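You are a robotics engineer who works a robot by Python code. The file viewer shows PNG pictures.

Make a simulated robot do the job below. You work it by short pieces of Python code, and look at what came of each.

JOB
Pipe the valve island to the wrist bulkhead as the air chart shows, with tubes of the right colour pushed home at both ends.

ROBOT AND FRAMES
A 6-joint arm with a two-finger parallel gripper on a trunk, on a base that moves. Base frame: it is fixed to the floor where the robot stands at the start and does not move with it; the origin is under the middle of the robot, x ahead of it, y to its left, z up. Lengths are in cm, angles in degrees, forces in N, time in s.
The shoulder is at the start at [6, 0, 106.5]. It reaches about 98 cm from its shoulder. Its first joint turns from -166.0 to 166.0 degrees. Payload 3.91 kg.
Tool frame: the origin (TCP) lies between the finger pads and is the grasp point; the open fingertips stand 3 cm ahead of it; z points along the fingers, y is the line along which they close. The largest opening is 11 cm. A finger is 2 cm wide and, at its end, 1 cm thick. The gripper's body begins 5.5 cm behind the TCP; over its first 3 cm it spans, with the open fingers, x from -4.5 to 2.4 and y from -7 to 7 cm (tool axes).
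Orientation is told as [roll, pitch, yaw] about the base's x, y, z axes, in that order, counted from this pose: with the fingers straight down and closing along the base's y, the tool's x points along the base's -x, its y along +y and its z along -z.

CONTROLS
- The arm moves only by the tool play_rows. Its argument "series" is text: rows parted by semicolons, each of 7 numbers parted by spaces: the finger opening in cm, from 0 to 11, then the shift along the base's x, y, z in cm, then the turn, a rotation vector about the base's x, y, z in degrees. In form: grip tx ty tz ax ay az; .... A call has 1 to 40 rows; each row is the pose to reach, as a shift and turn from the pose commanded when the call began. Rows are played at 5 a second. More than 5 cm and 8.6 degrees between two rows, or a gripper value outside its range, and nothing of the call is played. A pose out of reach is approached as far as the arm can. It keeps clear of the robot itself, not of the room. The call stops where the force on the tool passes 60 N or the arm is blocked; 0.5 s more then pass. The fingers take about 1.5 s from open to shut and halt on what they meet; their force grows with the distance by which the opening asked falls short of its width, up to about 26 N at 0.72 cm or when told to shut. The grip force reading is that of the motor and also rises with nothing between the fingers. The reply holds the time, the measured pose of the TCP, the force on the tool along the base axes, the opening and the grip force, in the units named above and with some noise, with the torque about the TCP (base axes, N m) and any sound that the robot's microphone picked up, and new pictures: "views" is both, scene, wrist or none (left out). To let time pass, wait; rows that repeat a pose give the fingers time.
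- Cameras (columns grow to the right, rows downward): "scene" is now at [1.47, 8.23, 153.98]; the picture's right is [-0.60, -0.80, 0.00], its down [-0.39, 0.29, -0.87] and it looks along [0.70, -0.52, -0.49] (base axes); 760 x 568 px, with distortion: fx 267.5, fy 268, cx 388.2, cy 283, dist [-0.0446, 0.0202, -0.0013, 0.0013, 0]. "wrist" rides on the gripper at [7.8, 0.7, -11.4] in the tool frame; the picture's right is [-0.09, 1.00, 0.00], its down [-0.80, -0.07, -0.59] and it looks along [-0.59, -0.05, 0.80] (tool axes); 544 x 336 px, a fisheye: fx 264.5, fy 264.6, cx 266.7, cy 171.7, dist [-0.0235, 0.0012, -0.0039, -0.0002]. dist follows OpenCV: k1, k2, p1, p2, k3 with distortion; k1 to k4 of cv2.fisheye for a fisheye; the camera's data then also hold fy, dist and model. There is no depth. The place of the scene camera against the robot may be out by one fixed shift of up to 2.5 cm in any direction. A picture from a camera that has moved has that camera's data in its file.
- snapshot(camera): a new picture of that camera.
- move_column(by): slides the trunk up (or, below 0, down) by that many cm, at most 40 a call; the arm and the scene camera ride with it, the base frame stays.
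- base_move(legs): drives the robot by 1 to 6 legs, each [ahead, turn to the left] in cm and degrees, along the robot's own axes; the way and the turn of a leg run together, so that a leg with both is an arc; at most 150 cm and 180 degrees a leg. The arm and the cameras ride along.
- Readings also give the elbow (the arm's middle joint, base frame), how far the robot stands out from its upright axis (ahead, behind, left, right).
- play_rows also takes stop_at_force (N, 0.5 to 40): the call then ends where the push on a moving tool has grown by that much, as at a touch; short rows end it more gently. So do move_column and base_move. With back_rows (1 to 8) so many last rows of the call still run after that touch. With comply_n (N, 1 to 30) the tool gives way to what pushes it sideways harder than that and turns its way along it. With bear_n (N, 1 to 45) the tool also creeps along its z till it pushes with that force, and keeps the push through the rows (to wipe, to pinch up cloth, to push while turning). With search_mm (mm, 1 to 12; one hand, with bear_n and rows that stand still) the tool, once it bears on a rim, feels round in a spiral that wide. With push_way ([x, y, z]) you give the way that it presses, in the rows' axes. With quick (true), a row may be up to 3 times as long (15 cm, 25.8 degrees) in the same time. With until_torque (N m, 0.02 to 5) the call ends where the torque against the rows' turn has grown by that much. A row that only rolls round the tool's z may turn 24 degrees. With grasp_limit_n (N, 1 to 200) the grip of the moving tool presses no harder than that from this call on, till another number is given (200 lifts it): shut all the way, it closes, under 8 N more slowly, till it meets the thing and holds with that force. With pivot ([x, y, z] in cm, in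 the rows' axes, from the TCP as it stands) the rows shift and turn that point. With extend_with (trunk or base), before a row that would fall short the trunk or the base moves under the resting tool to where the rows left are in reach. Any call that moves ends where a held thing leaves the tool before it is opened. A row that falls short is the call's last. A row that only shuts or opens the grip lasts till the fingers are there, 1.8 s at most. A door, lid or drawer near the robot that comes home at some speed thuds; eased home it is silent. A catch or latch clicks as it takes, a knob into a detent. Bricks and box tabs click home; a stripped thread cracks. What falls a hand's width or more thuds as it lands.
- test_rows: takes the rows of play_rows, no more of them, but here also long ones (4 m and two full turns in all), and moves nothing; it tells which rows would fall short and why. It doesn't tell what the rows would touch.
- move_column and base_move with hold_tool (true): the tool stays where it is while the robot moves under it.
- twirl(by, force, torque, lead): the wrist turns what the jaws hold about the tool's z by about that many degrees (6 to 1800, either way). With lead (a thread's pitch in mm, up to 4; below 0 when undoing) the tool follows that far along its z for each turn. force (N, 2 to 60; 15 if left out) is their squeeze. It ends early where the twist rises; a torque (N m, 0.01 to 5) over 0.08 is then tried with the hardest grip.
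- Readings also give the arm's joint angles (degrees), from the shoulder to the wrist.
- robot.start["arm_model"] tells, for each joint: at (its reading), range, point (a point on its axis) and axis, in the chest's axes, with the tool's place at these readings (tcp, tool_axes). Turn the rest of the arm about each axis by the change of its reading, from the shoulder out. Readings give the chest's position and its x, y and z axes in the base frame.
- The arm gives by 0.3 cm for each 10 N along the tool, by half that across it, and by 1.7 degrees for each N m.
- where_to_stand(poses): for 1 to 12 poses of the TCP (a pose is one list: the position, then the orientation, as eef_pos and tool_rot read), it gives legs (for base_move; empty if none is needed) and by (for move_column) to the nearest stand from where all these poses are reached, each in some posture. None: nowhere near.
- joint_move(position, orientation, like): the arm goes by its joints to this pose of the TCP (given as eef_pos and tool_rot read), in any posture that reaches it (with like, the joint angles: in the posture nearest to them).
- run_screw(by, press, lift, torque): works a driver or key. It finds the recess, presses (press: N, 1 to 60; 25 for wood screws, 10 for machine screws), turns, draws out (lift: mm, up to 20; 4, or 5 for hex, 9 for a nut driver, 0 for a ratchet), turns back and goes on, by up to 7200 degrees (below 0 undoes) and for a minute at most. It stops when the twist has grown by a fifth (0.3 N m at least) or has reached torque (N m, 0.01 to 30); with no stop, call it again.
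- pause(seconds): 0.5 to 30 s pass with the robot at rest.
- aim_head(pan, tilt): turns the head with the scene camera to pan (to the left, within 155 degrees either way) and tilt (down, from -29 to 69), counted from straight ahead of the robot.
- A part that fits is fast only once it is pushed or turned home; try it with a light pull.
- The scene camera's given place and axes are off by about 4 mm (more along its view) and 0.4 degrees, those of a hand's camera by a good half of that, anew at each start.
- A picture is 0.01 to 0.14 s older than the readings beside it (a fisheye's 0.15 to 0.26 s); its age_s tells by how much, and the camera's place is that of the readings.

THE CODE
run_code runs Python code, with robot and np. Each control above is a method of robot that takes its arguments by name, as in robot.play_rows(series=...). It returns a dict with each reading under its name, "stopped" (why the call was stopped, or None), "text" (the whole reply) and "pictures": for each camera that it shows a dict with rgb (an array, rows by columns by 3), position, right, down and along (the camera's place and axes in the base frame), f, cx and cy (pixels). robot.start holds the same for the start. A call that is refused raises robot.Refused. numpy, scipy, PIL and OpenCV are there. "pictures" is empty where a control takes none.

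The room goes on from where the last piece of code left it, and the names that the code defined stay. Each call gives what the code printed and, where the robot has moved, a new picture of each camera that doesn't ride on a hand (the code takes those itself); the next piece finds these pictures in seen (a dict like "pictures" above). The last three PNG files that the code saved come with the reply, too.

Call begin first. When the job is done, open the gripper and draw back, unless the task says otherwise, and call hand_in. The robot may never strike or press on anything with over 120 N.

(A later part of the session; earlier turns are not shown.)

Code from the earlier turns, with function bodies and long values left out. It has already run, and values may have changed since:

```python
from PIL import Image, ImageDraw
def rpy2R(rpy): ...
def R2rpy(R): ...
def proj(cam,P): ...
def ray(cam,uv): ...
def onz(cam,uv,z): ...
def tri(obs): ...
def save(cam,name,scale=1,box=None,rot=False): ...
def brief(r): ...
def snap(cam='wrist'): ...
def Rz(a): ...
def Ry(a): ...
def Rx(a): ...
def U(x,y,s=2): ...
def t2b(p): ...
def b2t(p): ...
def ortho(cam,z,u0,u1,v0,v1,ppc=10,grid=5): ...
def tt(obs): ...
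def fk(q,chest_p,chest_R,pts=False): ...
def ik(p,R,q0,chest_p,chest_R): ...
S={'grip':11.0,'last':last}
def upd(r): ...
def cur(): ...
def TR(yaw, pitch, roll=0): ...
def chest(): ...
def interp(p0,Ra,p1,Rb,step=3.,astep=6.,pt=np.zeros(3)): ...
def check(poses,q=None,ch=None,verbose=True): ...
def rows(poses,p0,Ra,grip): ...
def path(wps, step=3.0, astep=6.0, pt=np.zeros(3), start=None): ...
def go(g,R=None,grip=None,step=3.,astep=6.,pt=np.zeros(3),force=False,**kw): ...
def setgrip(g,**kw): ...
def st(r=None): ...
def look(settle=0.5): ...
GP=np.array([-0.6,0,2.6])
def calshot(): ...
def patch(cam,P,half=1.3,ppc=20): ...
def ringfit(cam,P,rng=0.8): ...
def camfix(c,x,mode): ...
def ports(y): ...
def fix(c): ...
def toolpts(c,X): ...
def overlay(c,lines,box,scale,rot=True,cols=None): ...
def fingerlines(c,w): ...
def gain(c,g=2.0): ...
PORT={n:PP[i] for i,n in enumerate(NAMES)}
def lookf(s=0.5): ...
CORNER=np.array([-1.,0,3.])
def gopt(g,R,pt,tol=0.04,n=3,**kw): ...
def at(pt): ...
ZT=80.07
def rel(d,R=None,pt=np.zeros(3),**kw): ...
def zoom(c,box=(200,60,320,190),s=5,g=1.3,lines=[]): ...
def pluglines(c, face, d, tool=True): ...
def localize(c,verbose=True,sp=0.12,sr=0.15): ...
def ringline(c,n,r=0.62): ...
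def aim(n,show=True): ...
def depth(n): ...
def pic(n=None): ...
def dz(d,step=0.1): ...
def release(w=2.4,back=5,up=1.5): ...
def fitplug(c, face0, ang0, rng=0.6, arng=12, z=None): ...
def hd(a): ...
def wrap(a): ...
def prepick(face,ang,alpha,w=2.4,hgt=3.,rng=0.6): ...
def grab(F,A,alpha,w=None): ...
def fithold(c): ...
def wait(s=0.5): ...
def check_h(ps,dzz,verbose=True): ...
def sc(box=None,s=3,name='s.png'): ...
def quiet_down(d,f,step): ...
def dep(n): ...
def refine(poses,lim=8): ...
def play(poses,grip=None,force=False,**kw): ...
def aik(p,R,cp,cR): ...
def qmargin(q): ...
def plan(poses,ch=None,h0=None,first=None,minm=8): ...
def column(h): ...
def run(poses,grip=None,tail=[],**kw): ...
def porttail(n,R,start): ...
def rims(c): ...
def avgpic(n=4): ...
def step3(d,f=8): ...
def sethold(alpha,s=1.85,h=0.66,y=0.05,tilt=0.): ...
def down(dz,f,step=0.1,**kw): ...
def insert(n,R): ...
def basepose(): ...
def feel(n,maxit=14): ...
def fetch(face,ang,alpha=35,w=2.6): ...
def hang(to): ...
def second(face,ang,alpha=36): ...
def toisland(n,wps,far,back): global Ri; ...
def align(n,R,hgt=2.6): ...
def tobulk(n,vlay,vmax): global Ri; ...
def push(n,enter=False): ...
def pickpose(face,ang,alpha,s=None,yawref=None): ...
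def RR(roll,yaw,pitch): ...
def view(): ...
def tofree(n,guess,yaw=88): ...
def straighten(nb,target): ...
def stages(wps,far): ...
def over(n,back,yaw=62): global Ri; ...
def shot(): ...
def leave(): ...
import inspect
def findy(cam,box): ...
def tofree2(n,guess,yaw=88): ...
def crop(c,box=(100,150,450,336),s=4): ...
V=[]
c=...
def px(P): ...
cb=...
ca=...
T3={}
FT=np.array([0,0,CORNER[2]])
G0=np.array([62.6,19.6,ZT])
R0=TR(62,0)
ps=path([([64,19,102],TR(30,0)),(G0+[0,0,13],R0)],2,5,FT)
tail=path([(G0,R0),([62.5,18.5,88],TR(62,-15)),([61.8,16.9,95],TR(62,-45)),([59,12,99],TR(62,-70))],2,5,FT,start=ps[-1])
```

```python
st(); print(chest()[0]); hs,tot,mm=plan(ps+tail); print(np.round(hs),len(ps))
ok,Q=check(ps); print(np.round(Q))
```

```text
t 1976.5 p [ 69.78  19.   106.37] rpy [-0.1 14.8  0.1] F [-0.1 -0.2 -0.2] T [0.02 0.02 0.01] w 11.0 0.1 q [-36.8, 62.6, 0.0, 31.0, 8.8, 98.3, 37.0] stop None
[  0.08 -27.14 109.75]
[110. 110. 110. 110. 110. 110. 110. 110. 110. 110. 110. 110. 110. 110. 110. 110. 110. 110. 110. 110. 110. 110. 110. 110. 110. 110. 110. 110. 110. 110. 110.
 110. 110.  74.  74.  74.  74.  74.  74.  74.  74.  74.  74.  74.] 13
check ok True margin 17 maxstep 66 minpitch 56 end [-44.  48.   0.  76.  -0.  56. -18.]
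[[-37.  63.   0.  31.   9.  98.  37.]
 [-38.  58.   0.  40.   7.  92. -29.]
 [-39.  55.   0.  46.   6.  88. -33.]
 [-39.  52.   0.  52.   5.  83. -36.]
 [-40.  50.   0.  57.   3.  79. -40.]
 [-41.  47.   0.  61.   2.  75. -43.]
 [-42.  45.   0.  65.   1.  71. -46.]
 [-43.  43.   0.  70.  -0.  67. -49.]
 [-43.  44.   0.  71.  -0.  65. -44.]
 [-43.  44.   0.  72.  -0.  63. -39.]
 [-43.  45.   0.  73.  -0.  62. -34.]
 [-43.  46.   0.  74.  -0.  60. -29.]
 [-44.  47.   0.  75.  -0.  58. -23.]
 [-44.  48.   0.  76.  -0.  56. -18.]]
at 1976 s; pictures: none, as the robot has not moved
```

```python
import types
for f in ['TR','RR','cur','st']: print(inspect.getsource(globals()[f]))
new=['R0','G0','FT','V','A_','F0','px','ca','cb','T3','crop','mark','hs','tot','mm','Q','tail','X','uv','zz','d','i','a','b','t','q','k','out','s','u0','fp','p','n','z','r','c','ps','wp','im','f','ok']
for nm,f in list(globals().items()):
    if isinstance(f,types.FunctionType) and f.__code__.co_filename.startswith('code'):
        def names(co):
            import dis
            S_={i.argval for i in dis.get_instructions(co) if i.opname=='LOAD_GLOBAL'}
            for k_ in co.co_consts:
                if isinstance(k_,types.CodeType): S_|=names(k_)
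            return S_
        hit=names(f.__code__)&set(new)
        if hit: print(nm,hit)
```

```text
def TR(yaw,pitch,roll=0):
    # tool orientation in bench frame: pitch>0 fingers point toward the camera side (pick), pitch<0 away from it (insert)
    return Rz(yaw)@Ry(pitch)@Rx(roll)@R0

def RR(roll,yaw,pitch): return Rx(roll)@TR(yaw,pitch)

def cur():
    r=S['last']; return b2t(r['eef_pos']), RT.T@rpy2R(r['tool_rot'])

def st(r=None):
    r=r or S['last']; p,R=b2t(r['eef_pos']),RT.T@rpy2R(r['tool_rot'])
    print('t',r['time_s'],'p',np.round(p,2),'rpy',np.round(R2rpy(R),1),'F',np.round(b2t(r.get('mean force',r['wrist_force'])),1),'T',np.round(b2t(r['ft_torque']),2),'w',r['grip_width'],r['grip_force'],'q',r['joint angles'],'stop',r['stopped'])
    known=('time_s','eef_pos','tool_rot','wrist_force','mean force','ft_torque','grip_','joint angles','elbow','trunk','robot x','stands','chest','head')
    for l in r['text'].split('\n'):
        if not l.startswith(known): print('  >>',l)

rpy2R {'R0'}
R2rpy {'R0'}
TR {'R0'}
at 1976 s; pictures: none, as the robot has not moved
```

```python
print(np.round(Rz(-62)@R0,3)); R0=np.diag([-1.,1,-1]); st(); print(np.round(cur()[1]-V[1]['R'],3))
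Rg=TR(62,0)
ps=path([([64,19,102],TR(30,0)),(G0+[0,0,13],Rg)],2,5,FT)
tail=path([(G0,Rg),([62.5,18.5,88],TR(62,-15)),([61.8,16.9,95],TR(62,-45)),([59,12,99],TR(62,-70))],2,5,FT,start=ps[-1])
hs,tot,mm=plan(ps+tail); print(np.round(hs),len(ps),tot,mm); ok,Q=check(ps)
```

```text
[[-1.  0.  0.]
 [-0.  1.  0.]
 [ 0.  0. -1.]]
t 1976.5 p [ 69.78  19.   106.37] rpy [-0.1 14.8  0.1] F [-0.1 -0.2 -0.2] T [0.02 0.02 0.01] w 11.0 0.1 q [-36.8, 62.6, 0.0, 31.0, 8.8, 98.3, 37.0] stop None
[[0. 0. 0.]
 [0. 0. 0.]
 [0. 0. 0.]]
[110. 110. 110. 110. 110. 110. 110. 110. 110. 110. 110. 110. 110. 110. 110. 110. 110. 110. 110. 110. 110. 110. 110. 110. 110. 110.  82.  82.  82.  82.  82.
  82.  82.  82.  82.  82.  82.] 14 3.9500895478521887 18.148573509949337
check ok True margin 17 maxstep 9 minpitch 56 end [-44.  48.   0.  76.  -0.  56. -18.]
at 1976 s; pictures: none, as the robot has not moved
```

```python
play(ps,1.4); column(84); wait(0.5); st(); print(plan(tail)[1:],set(np.round(plan(tail)[0])))
def mark(c,box=(170,130,400,336),s=4):
    im=Image.fromarray(c['rgb']).rotate(180).crop(box).resize(((box[2]-box[0])*s,(box[3]-box[1])*s),Image.LANCZOS); d=ImageDraw.Draw(im)
    for P_,col in ((T3['C'][:8,:3],(255,0,255)),(np.array([G0+[0,0,0.5]]),(0,255,0))):
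        for x,y in proj(c,t2b(P_)):
            X=(543.5-x-box[0])*s; Y=(335.5-y-box[1])*s; d.ellipse([X-3,Y-3,X+3,Y+3],outline=col)
    return np.array(im)
c=lookf(); Image.fromarray(mark(c)).save('a.png'); sc()
```

```text
t 1984.7 p [62.75 19.72 96.16] rpy [ 0.   0.4 62. ] F [ 0.1  0.1 -0. ] T [-0.04  0.03 -0.01] w 1.45 0.0 q [-43.8, 39.8, 0.0, 49.7, -0.1, 90.8, -18.2] stop None
(np.float64(0.11643689660300419), np.float64(19.286105442939753)) {np.float64(84.0)}
at 1985 s; pictures: scene, a.png, s.png
```

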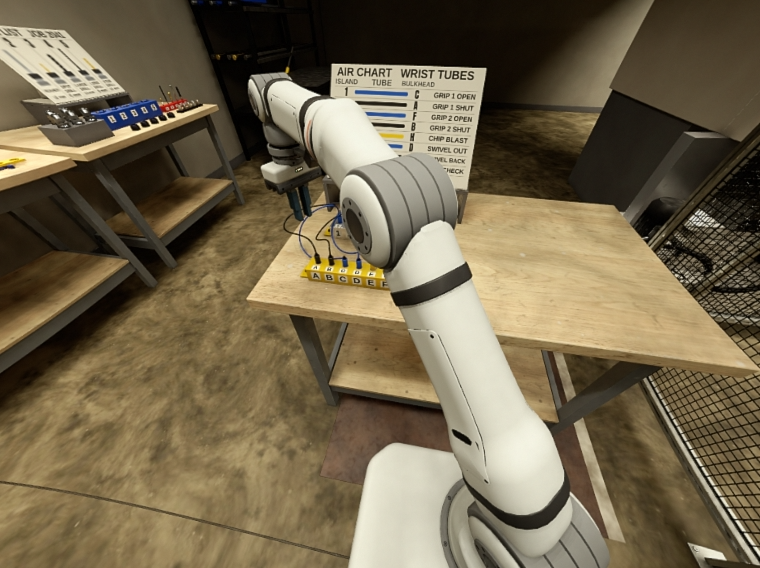

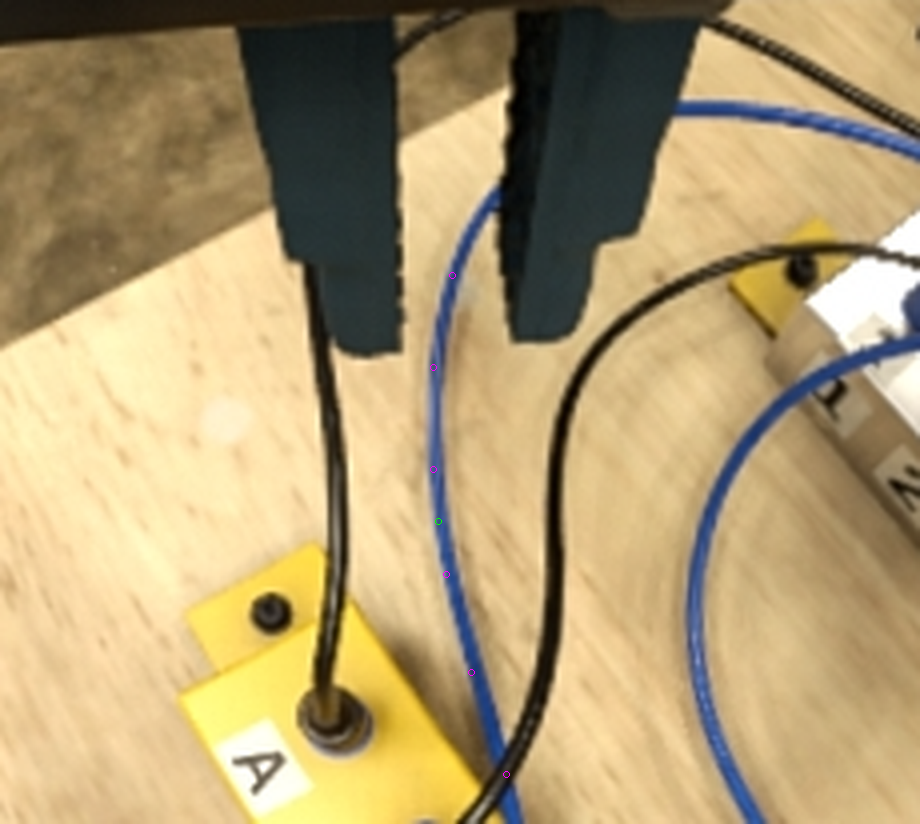

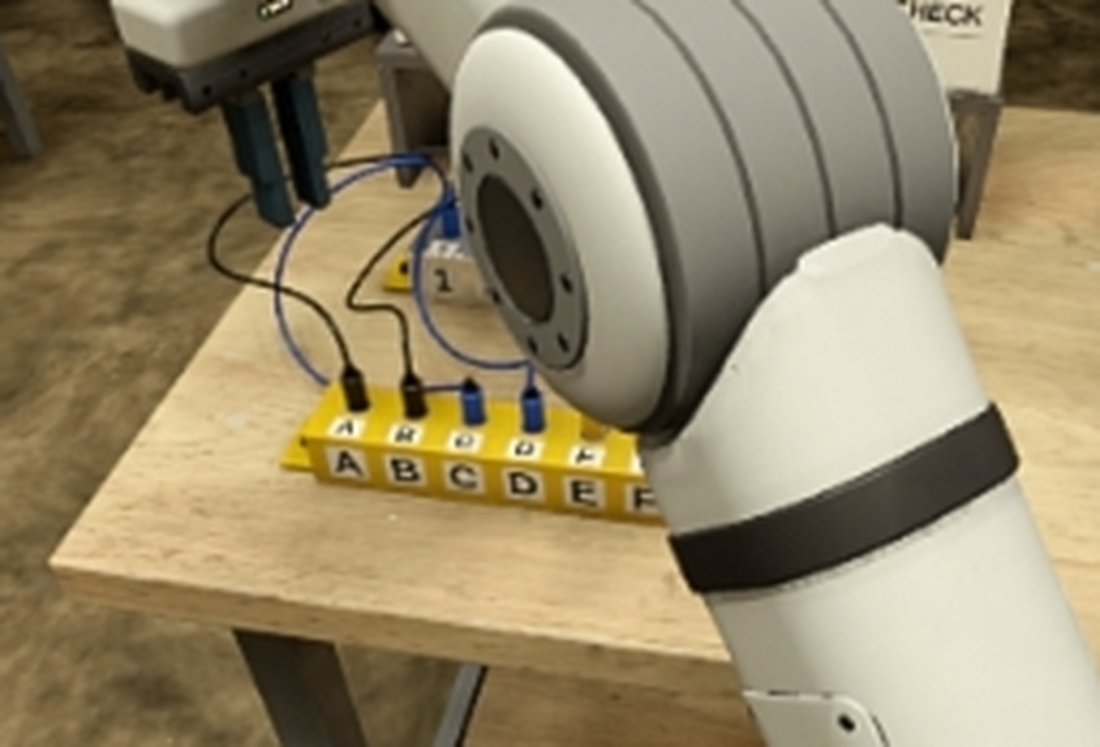

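```python
zs=[]
for h in (7,3,0.45):
    r=go(G0+[0,0,h],Rg,pt=FT,step=0.5,stop_at_force=2.5); wait(0.4); st(); zs.append(mark(lookf(),(200,130,360,330),3))
    if r['stopped']: break
Image.fromarray(np.hstack(zs)).save('a.png'); sc((270,190,390,300))
```

```text
t 1988.7 p [62.69 19.68 89.98] rpy [ 0.3  0.  62. ] F [0.1 0.  0. ] T [-0.03 -0.   -0.02] w 1.45 0.0 q [-43.7, 39.0, 0.0, 60.7, 0.3, 80.5, -18.4] stop None
t 1991.8 p [62.45 19.52 86.07] rpy [-0.1 -0.4 62. ] F [ 0.  -0.1  0.3] T [-0.01  0.01  0.  ] w 1.45 0.0 q [-43.8, 39.4, 0.0, 66.0, 0.0, 74.3, -18.3] stop None
t 1994.4 p [62.69 19.62 83.67] rpy [-0.3  0.  62. ] F [-0.2 -0.1  0.3] T [ 0.   -0.01  0.03] w 1.45 0.0 q [-43.9, 40.7, 0.0, 67.5, -0.4, 71.8, -18.1] stop None
at 1995 s; pictures: scene, a.png, s.png
```

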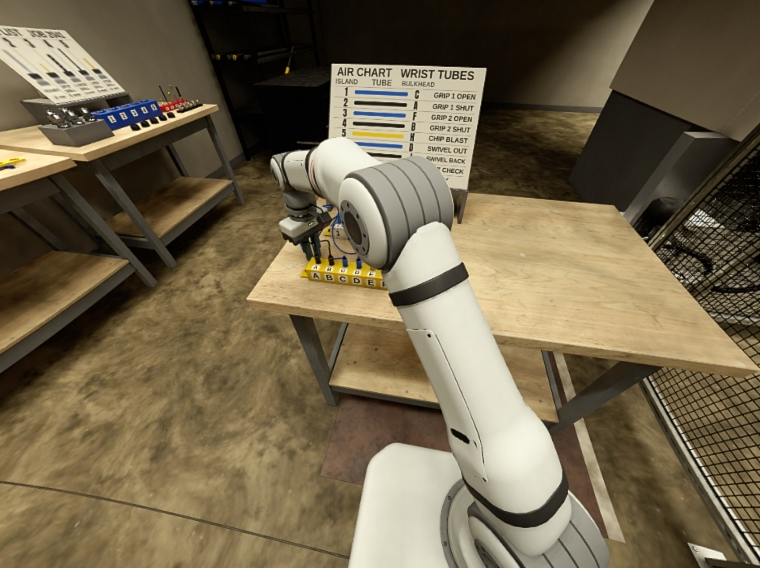

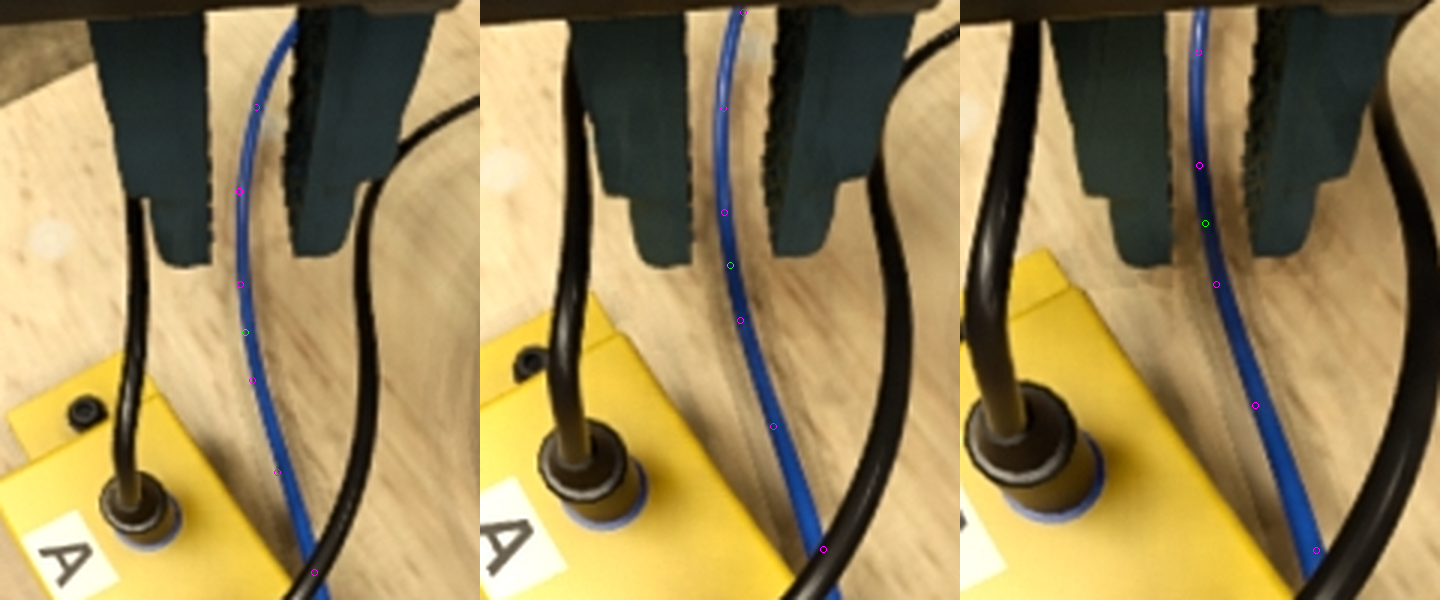

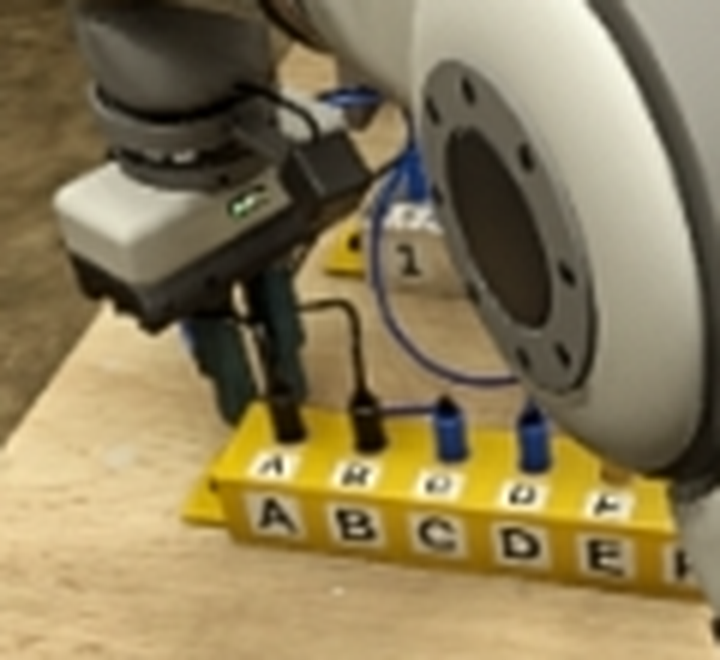

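```python
r=down(1.0,2.5,0.06); print(at(FT),r['stopped']); dz(0.08)
setgrip(0.6); setgrip(0.1); wait(0.5); st(); z1=mark(lookf(),(200,130,360,330),3)
r=rel([0,0,3],step=0.4,stop_at_force=2.5); wait(0.5); st(); z2=mark(lookf(),(200,130,360,330),3)
Image.fromarray(np.hstack([z1,z2])).save('a.png'); sc((270,190,390,300))
```

```text
[62.576 19.569 80.03 ] stopped in row 12: the force on the tool changed by as much as was asked; the commanded pose now lies on the row's line, as far along as the tool got
t 2000.6 p [62.63 19.56 83.12] rpy [-0.4  0.2 62.1] F [-0.2 -0.1  0.4] T [ 0.03  0.01 -0.02] w 0.27 26.0 q [-43.9, 41.0, 0.0, 67.9, -0.4, 71.2, -18.0] stop None
t 2003.7 p [62.7  19.68 85.94] rpy [-0.4  0.1 62.1] F [-0.2  0.2 -0. ] T [0.   0.   0.01] w 0.27 25.9 q [-44.0, 39.8, 0.0, 65.4, -0.4, 74.9, -18.0] stop None
at 2004 s; pictures: scene, a.png, s.png
```

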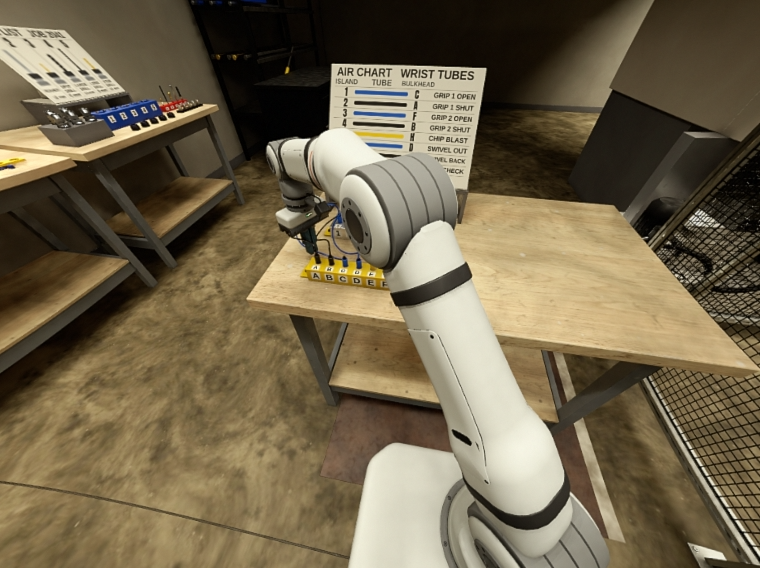

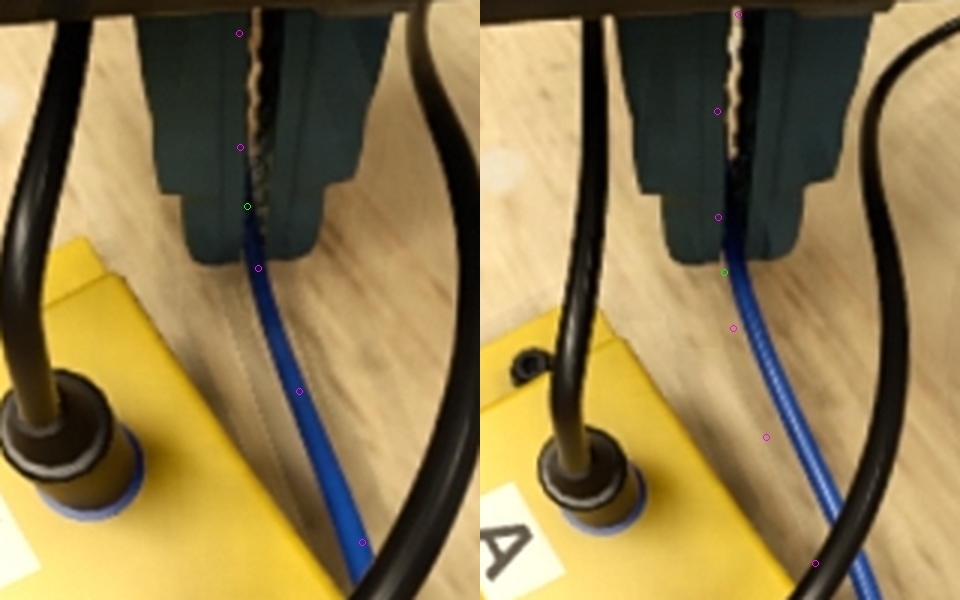

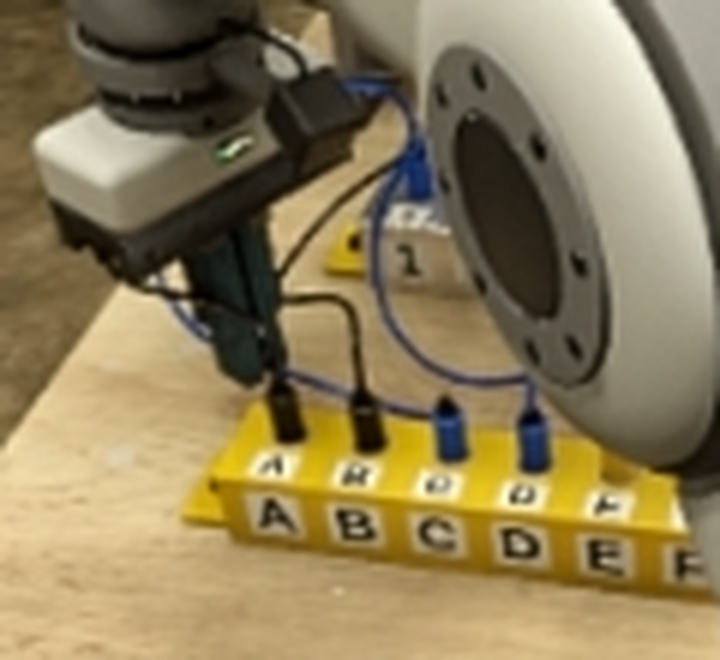

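```python
upd(robot.play_rows(series='0.1 0 0 0 0 0 0; 0.1 0 0 0 0 0 0; 0.1 0 0 0 0 0 0',grasp_limit_n=8)); st()
BOOT=PORT['C']+[0,0,2.2]; TP=FT-[0,0,0.5]; print(BOOT,np.linalg.norm(at(TP)-BOOT))
def arc(e,rad=12.2,hdg=65,pit=None):
    P_=BOOT+rad*np.r_[np.cos(np.radians(e))*hd(hdg)[:2],np.sin(np.radians(e))]
    return P_,TR(62,-max(e,0)*0.8 if pit is None else pit)
def scrop():
    s_=snap('scene'); return np.array(Image.fromarray(s_['rgb']).crop((280,185,380,285)).resize((500,500),Image.LANCZOS))
zs=[]
for e in (0,15,30):
    r=play(path([arc(e)],0.4,2,TP),stop_at_force=2); wait(0.6); st(); zs.append(np.vstack([scrop(),np.array(Image.fromarray(lookf()['rgb']).rotate(180).crop((190,130,396,336)).resize((500,500),Image.LANCZOS))]))
    if r['stopped']: break
Image.fromarray(np.hstack(zs)).save('a.png')
```

```text
t 2004.9 p [62.71 19.7  85.91] rpy [-0.3  0.2 62. ] F [ 0.   0.3 -0.2] T [0.02 0.01 0.01] w 0.36 9.5 q [-43.9, 39.8, 0.0, 65.3, -0.4, 74.9, -18.0] stop None
  >> joints allow a turn about the tool's z of: [190.0, -150.0]
[57.669  9.126 86.301] 12.057609283268889
t 2007.5 p [62.74 20.11 88.91] rpy [ 0.3  0.  62.1] F [0.2 0.1 0.2] T [ 0.   -0.01 -0.03] w 0.36 9.0 q [-43.9, 39.9, 0.0, 60.7, 0.3, 79.5, -18.3] stop None
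t 2010.7 p [62.33 19.33 92.06] rpy [  0.  -12.   61.7] F [ 0.3  0.4 -0.2] T [-0.01  0.01  0.01] w 0.36 9.4 q [-42.5, 31.1, 0.0, 71.7, 4.4, 66.0, -20.7] stop None
t 2013.9 p [61.7  17.82 94.54] rpy [ -0.2 -24.   62.4] F [-0.1  0.1 -0. ] T [ 0.05 -0.04  0.02] w 0.36 9.8 q [-40.4, 22.6, 0.0, 83.0, 10.9, 52.3, -26.9] stop None
at 2014 s; pictures: scene, a.png
```

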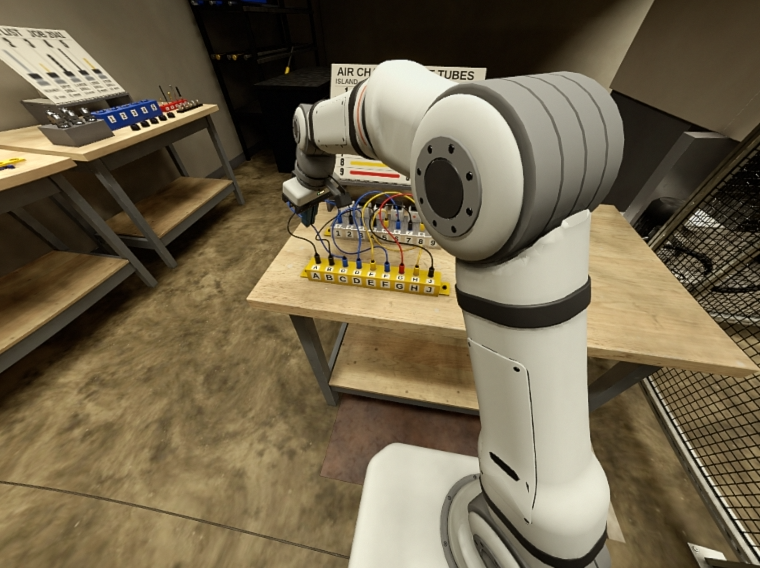

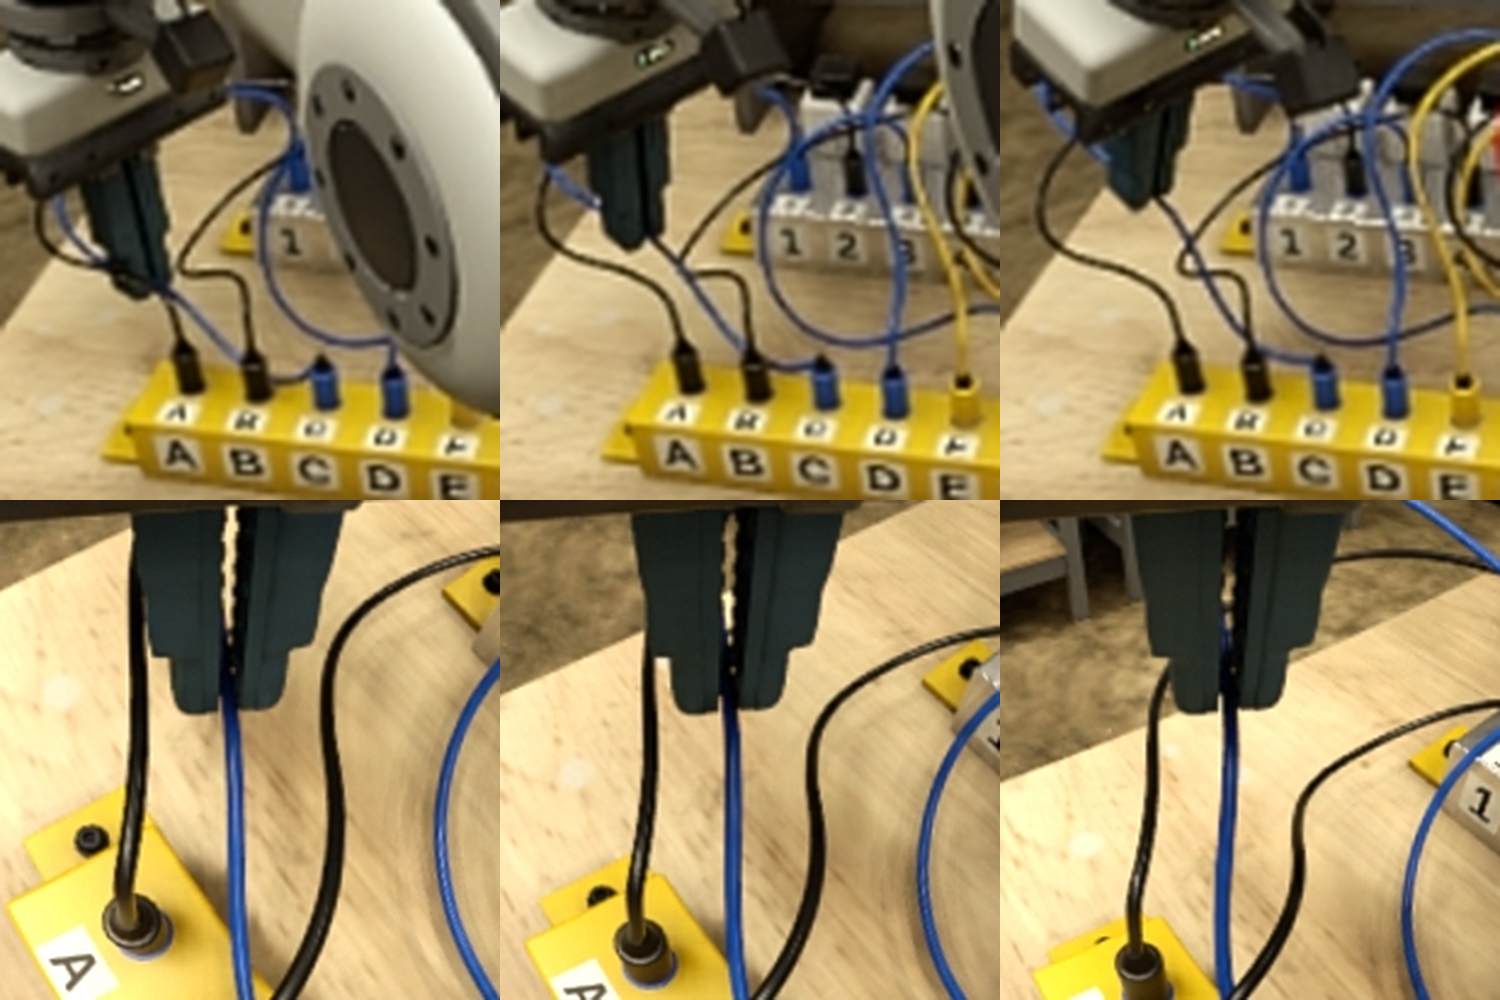

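```python
zs=[]
for e,rad in ((40,12.6),(50,12.7),(60,12.7)):
    r=play(path([arc(e,rad)],0.3,1.5,TP),stop_at_force=1.8); wait(0.8); st(); zs.append(np.vstack([scrop(),np.array(Image.fromarray(lookf()['rgb']).rotate(180).crop((190,130,396,336)).resize((500,500),Image.LANCZOS))]))
    if r['stopped']: break
Image.fromarray(np.hstack(zs)).save('a.png')
```

```text
t 2017.2 p [61.18 16.62 96.55] rpy [  0.4 -31.7  61.7] F [0.2 0.1 0.1] T [0.01 0.   0.  ] w 0.36 9.4 q [-38.7, 17.4, 0.0, 89.8, 17.3, 44.7, -32.3] stop None
t 2020.5 p [60.21 15.05 97.8 ] rpy [ -0.5 -40.2  62.1] F [-0.3 -0.1 -0.1] T [0.   0.   0.01] w 0.36 9.2 q [-37.0, 12.0, 0.0, 97.9, 27.2, 35.7, -42.4] stop None
t 2023.8 p [59.56 13.13 99.08] rpy [  0.3 -47.7  61.6] F [-0.  -0.1 -0.7] T [0.   0.   0.03] w 0.36 9.4 q [-34.5, 7.7, 0.0, 104.6, 42.6, 30.4, -57.5] stop None
at 2024 s; pictures: scene, a.png
```

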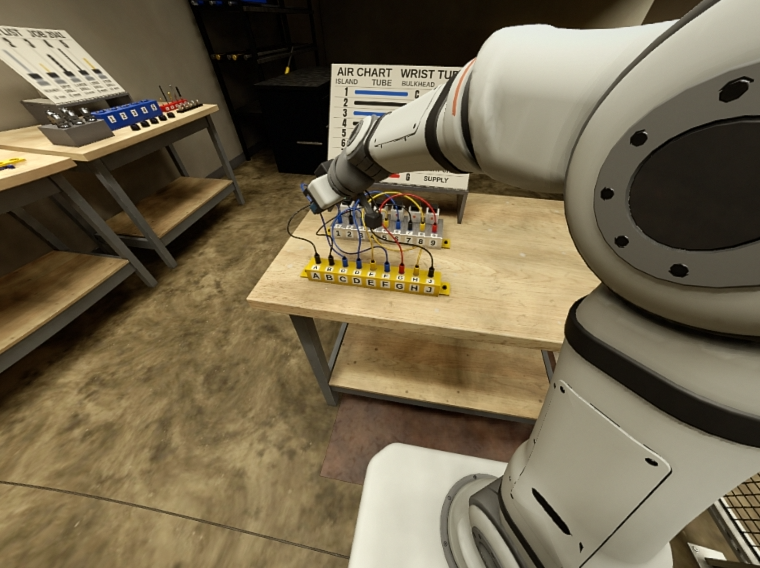

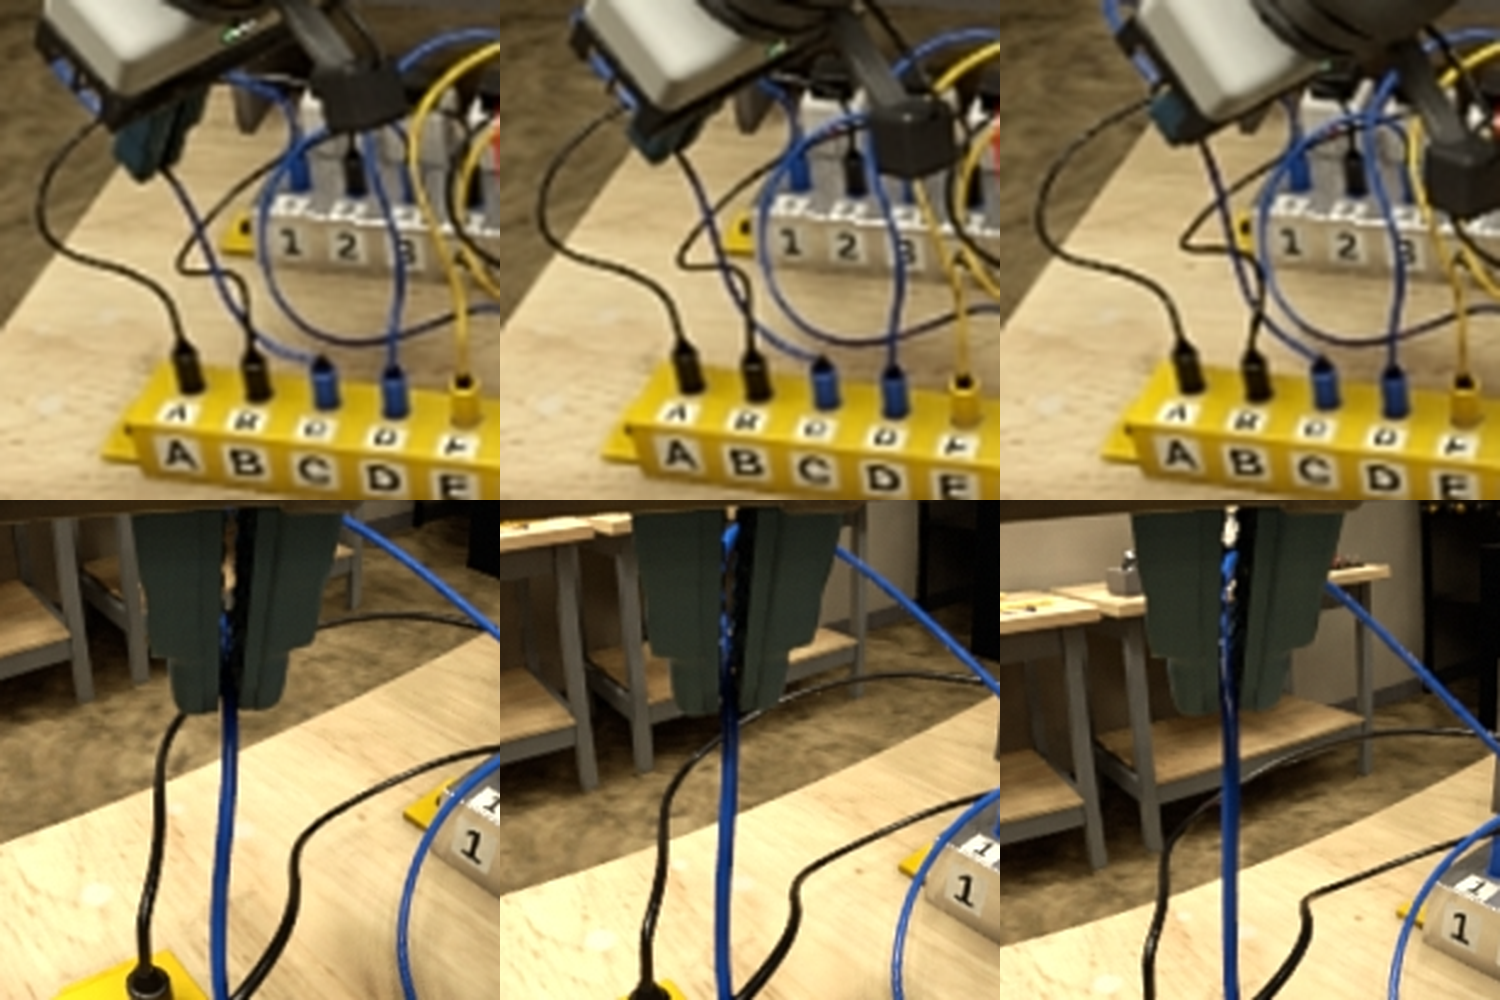

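```python
def both(): return np.vstack([scrop(),np.array(Image.fromarray(lookf()['rgb']).rotate(180).crop((190,130,396,336)).resize((500,500),Image.LANCZOS))])
zs=[]
for e,rad in ((70,12.7),(80,12.8),(88,12.9)):
    r=play(path([arc(e,rad,pit=-50)],0.25,1.5,TP),stop_at_force=1.5); wait(0.8); st(); zs.append(both())
    if r['stopped']: break
Image.fromarray(np.hstack(zs)).save('a.png')
```

```text
STOPPED: stopped in row 6: the force on the tool changed by as much as was asked; the commanded pose now lies on the row's line, as far along as the tool got
t 2026.7 p [58.94 12.45 99.33] rpy [  0.2 -49.1  61.9] F [-0.3  0.1 -1.9] T [-0.02  0.02  0.  ] w 0.36 9.3 q [-33.7, 6.3, 0.0, 106.5, 46.4, 30.0, -61.7] stop None
at 2027 s; pictures: scene, a.png
```

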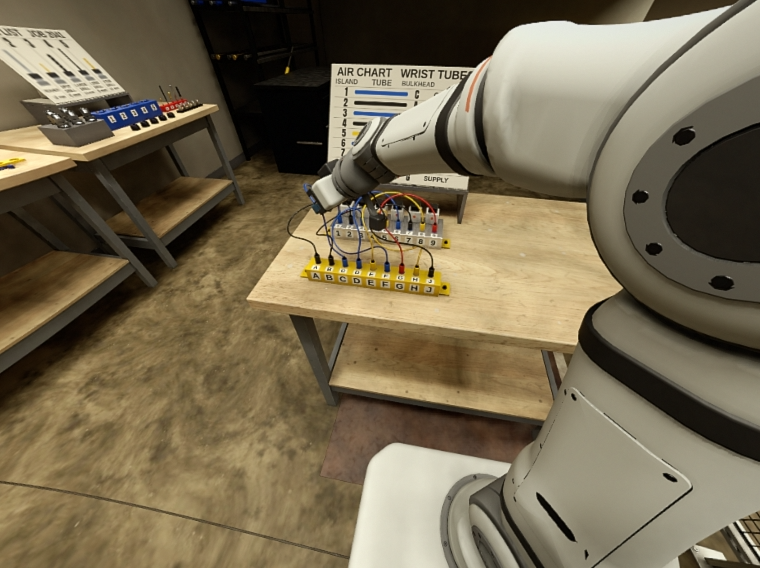

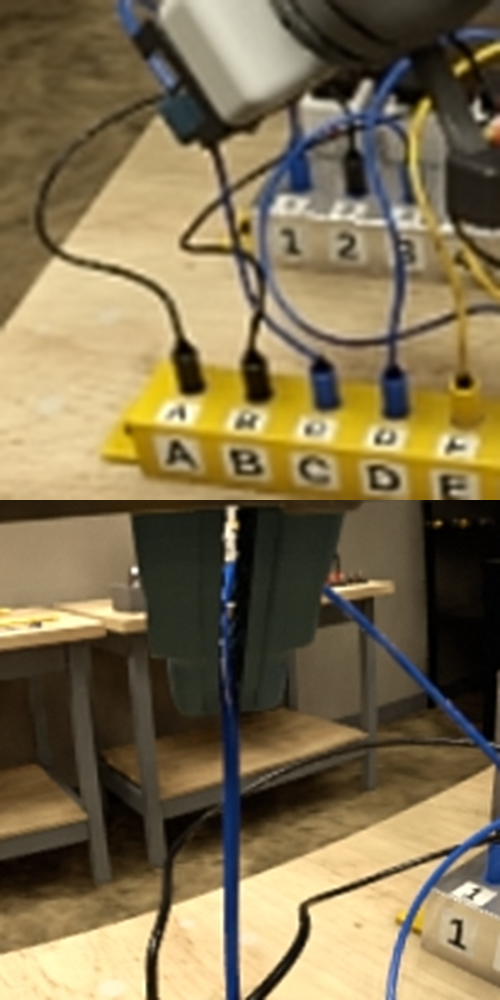

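```python
def scrop(box=(295,205,375,285),n=3):
    ims=[snap('scene')['rgb'].astype(float) for i in range(n)]; return np.array(Image.fromarray(np.mean(ims,0).astype(np.uint8)).crop(box).resize((560,560),Image.LANCZOS))
zs=[scrop()]
for e,rad in ((58,12.4),(45,12.2)):
    r=play(path([arc(e,rad)],0.3,1.5,TP)); wait(1); st(); zs.append(scrop())
Image.fromarray(np.hstack(zs)).save('a.png')
```

```text
t 2029.7 p [59.73 13.54 98.46] rpy [ -0.2 -46.8  62.2] F [-0.1 -0.  -0.3] T [-0.01  0.02 -0.01] w 0.36 9.8 q [-34.7, 8.6, 0.0, 104.0, 41.3, 30.5, -56.7] stop None
t 2032.9 p [60.71 15.48 97.05] rpy [  0.1 -36.   61.9] F [-0.1 -0.1 -0. ] T [-0.03 -0.04 -0.02] w 0.36 9.6 q [-37.6, 14.4, 0.0, 94.6, 22.5, 39.7, -37.8] stop None
at 2033 s; pictures: scene, a.png
```

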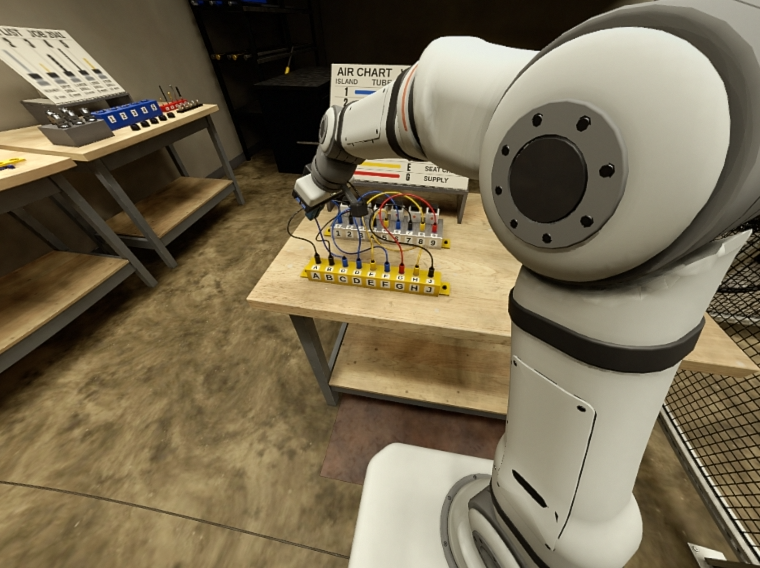

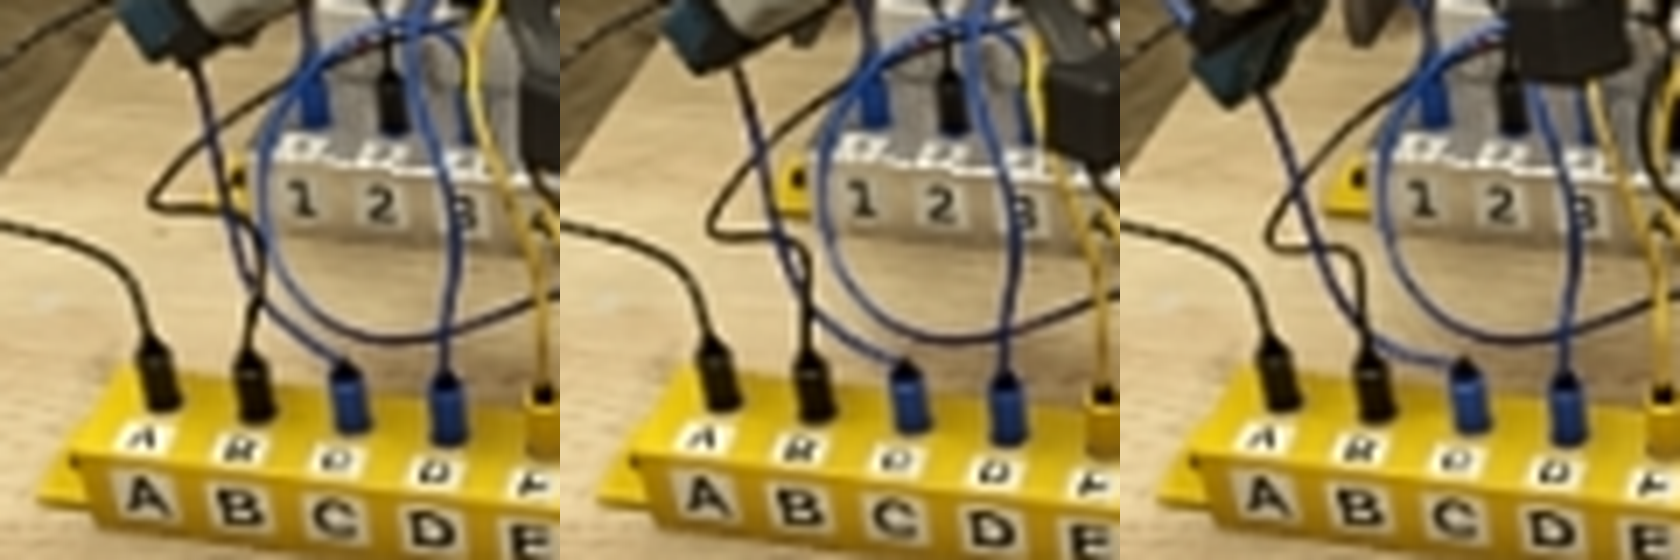

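```python
play(path([arc(50,12.5)],0.3,1.5,TP)); F00=b2t(wait(1)['mean force']); zs=[]
for rad in np.arange(12.7,15,0.15):
    play(path([arc(50,rad)],0.08,1.5,TP),stop_at_force=3); F=b2t(wait(0.6)['mean force']); print(round(rad,2),np.round(F,1),round(np.linalg.norm(at(TP)-BOOT),2),S['last']['grip_width'])
    if np.linalg.norm(F)>3.3: break
zs.append(scrop())
play(path([arc(45,12.2)],0.3,1.5,TP)); wait(1); st(); zs.append(scrop())
Image.fromarray(np.hstack(zs)).save('a.png')
```

```text
12.7 [-0.3  0.5  0.1] 12.66 0.36
12.85 [-0.1 -0.2 -0.5] 13.07 0.36
13.0 [-0.3 -0.1 -0.3] 12.92 0.36
13.15 [-0.3 -0.4 -0.6] 13.07 0.36
13.3 [-0.5 -0.3 -1.5] 13.32 0.36
13.45 [-0.6 -0.9 -2.4] 13.43 0.36
13.6 [-1.  -2.1 -3.5] 13.67 0.36
t 2049.1 p [60.59 15.49 97.08] rpy [  0.1 -36.4  62.4] F [-0.  -0.   0.4] T [ 0.01 -0.04 -0.01] w 0.36 10.2 q [-37.6, 14.2, 0.0, 94.8, 23.0, 39.6, -38.6] stop None
at 2049 s; pictures: scene, a.png
```

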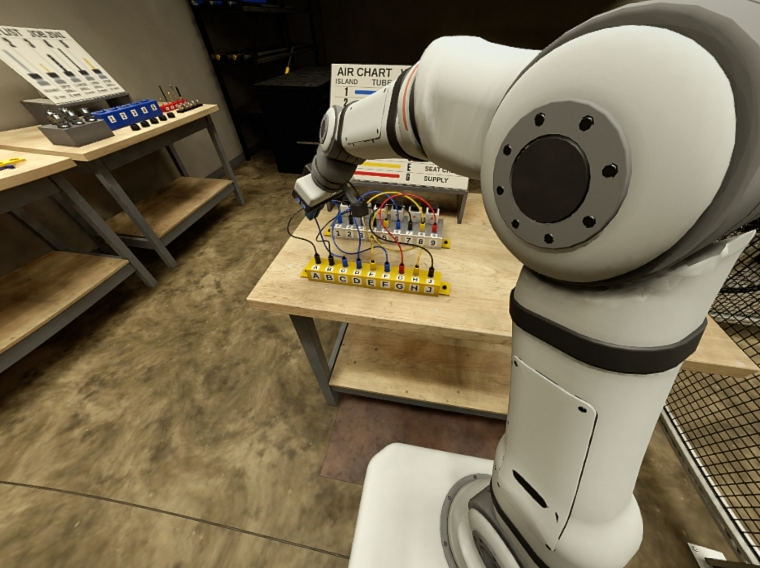

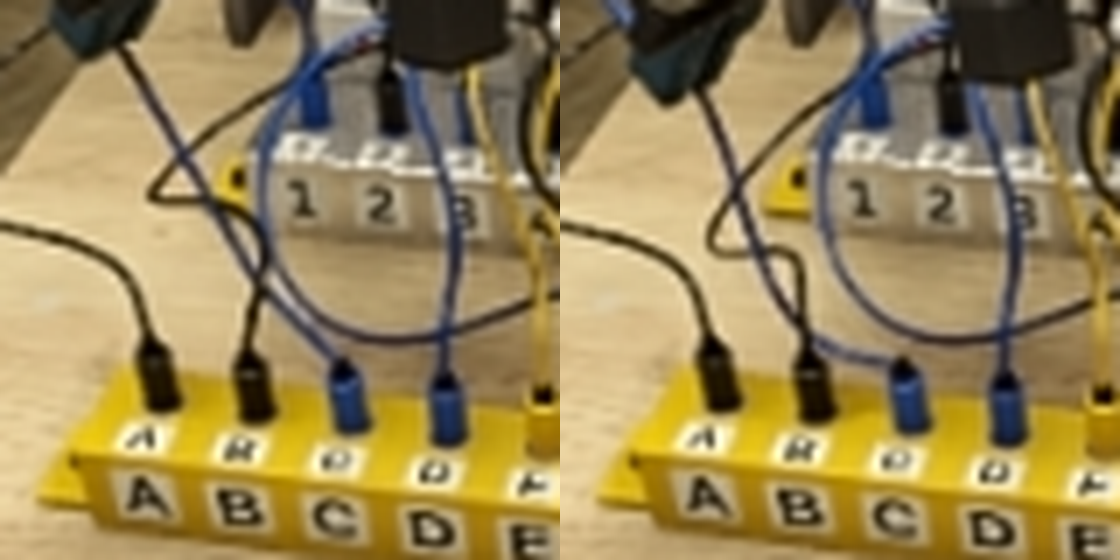

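```python
zs=[]
play(path([arc(25,12.5),arc(10,12.6),arc(10,12.7,hdg=52)],0.4,2,TP),stop_at_force=2); wait(0.5); st(); zs.append(scrop(n=1))
rad=12.9
for e in (20,30,40,50,58,64,70,76,82,88):
    r=play(path([arc(e,rad,hdg=48,pit=-min(0.8*e,50))],0.3,1.5,TP),stop_at_force=2.5); F=b2t(wait(0.6)['mean force']); print(e,rad,np.round(F,1),np.round(at(TP),1))
    if e in (40,64): zs.append(scrop(n=1))
    if r['stopped'] or np.linalg.norm(F)>3: break
zs.append(scrop()); Image.fromarray(np.hstack(zs)).resize((450*len(zs),450)).save('a.png')
```

```text
t 2055.8 p [65.35 18.89 90.83] rpy [-0.3 -7.9 61.9] F [-0.1 -0.2  0.2] T [0.02 0.02 0.01] w 0.36 9.0 q [-41.0, 36.6, 0.0, 63.7, 2.7, 72.2, -21.6] stop None
20 12.9 [0.1 0.1 0.1] [65.7 17.9 90.8]
30 12.9 [-0.   0.2  0.1] [64.8 17.6 92.8]
40 12.9 [-0.   0.4 -0. ] [64.4 16.4 94.5]
50 12.9 [-0.4 -0.1 -0.8] [63.3 15.2 96.3]
58 12.9 [-0.5  0.  -0.4] [62.3 14.2 97.2]
64 12.9 [-0.1  0.1 -1. ] [61.4 13.4 97.7]
STOPPED: stopped in row 5: the force on the tool changed by as much as was asked; the commanded pose now lies on the row's line, as far along as the tool got
70 12.9 [-0.2  0.  -2. ] [60.8 12.7 98.3]
at 2074 s; pictures: scene, a.png
```

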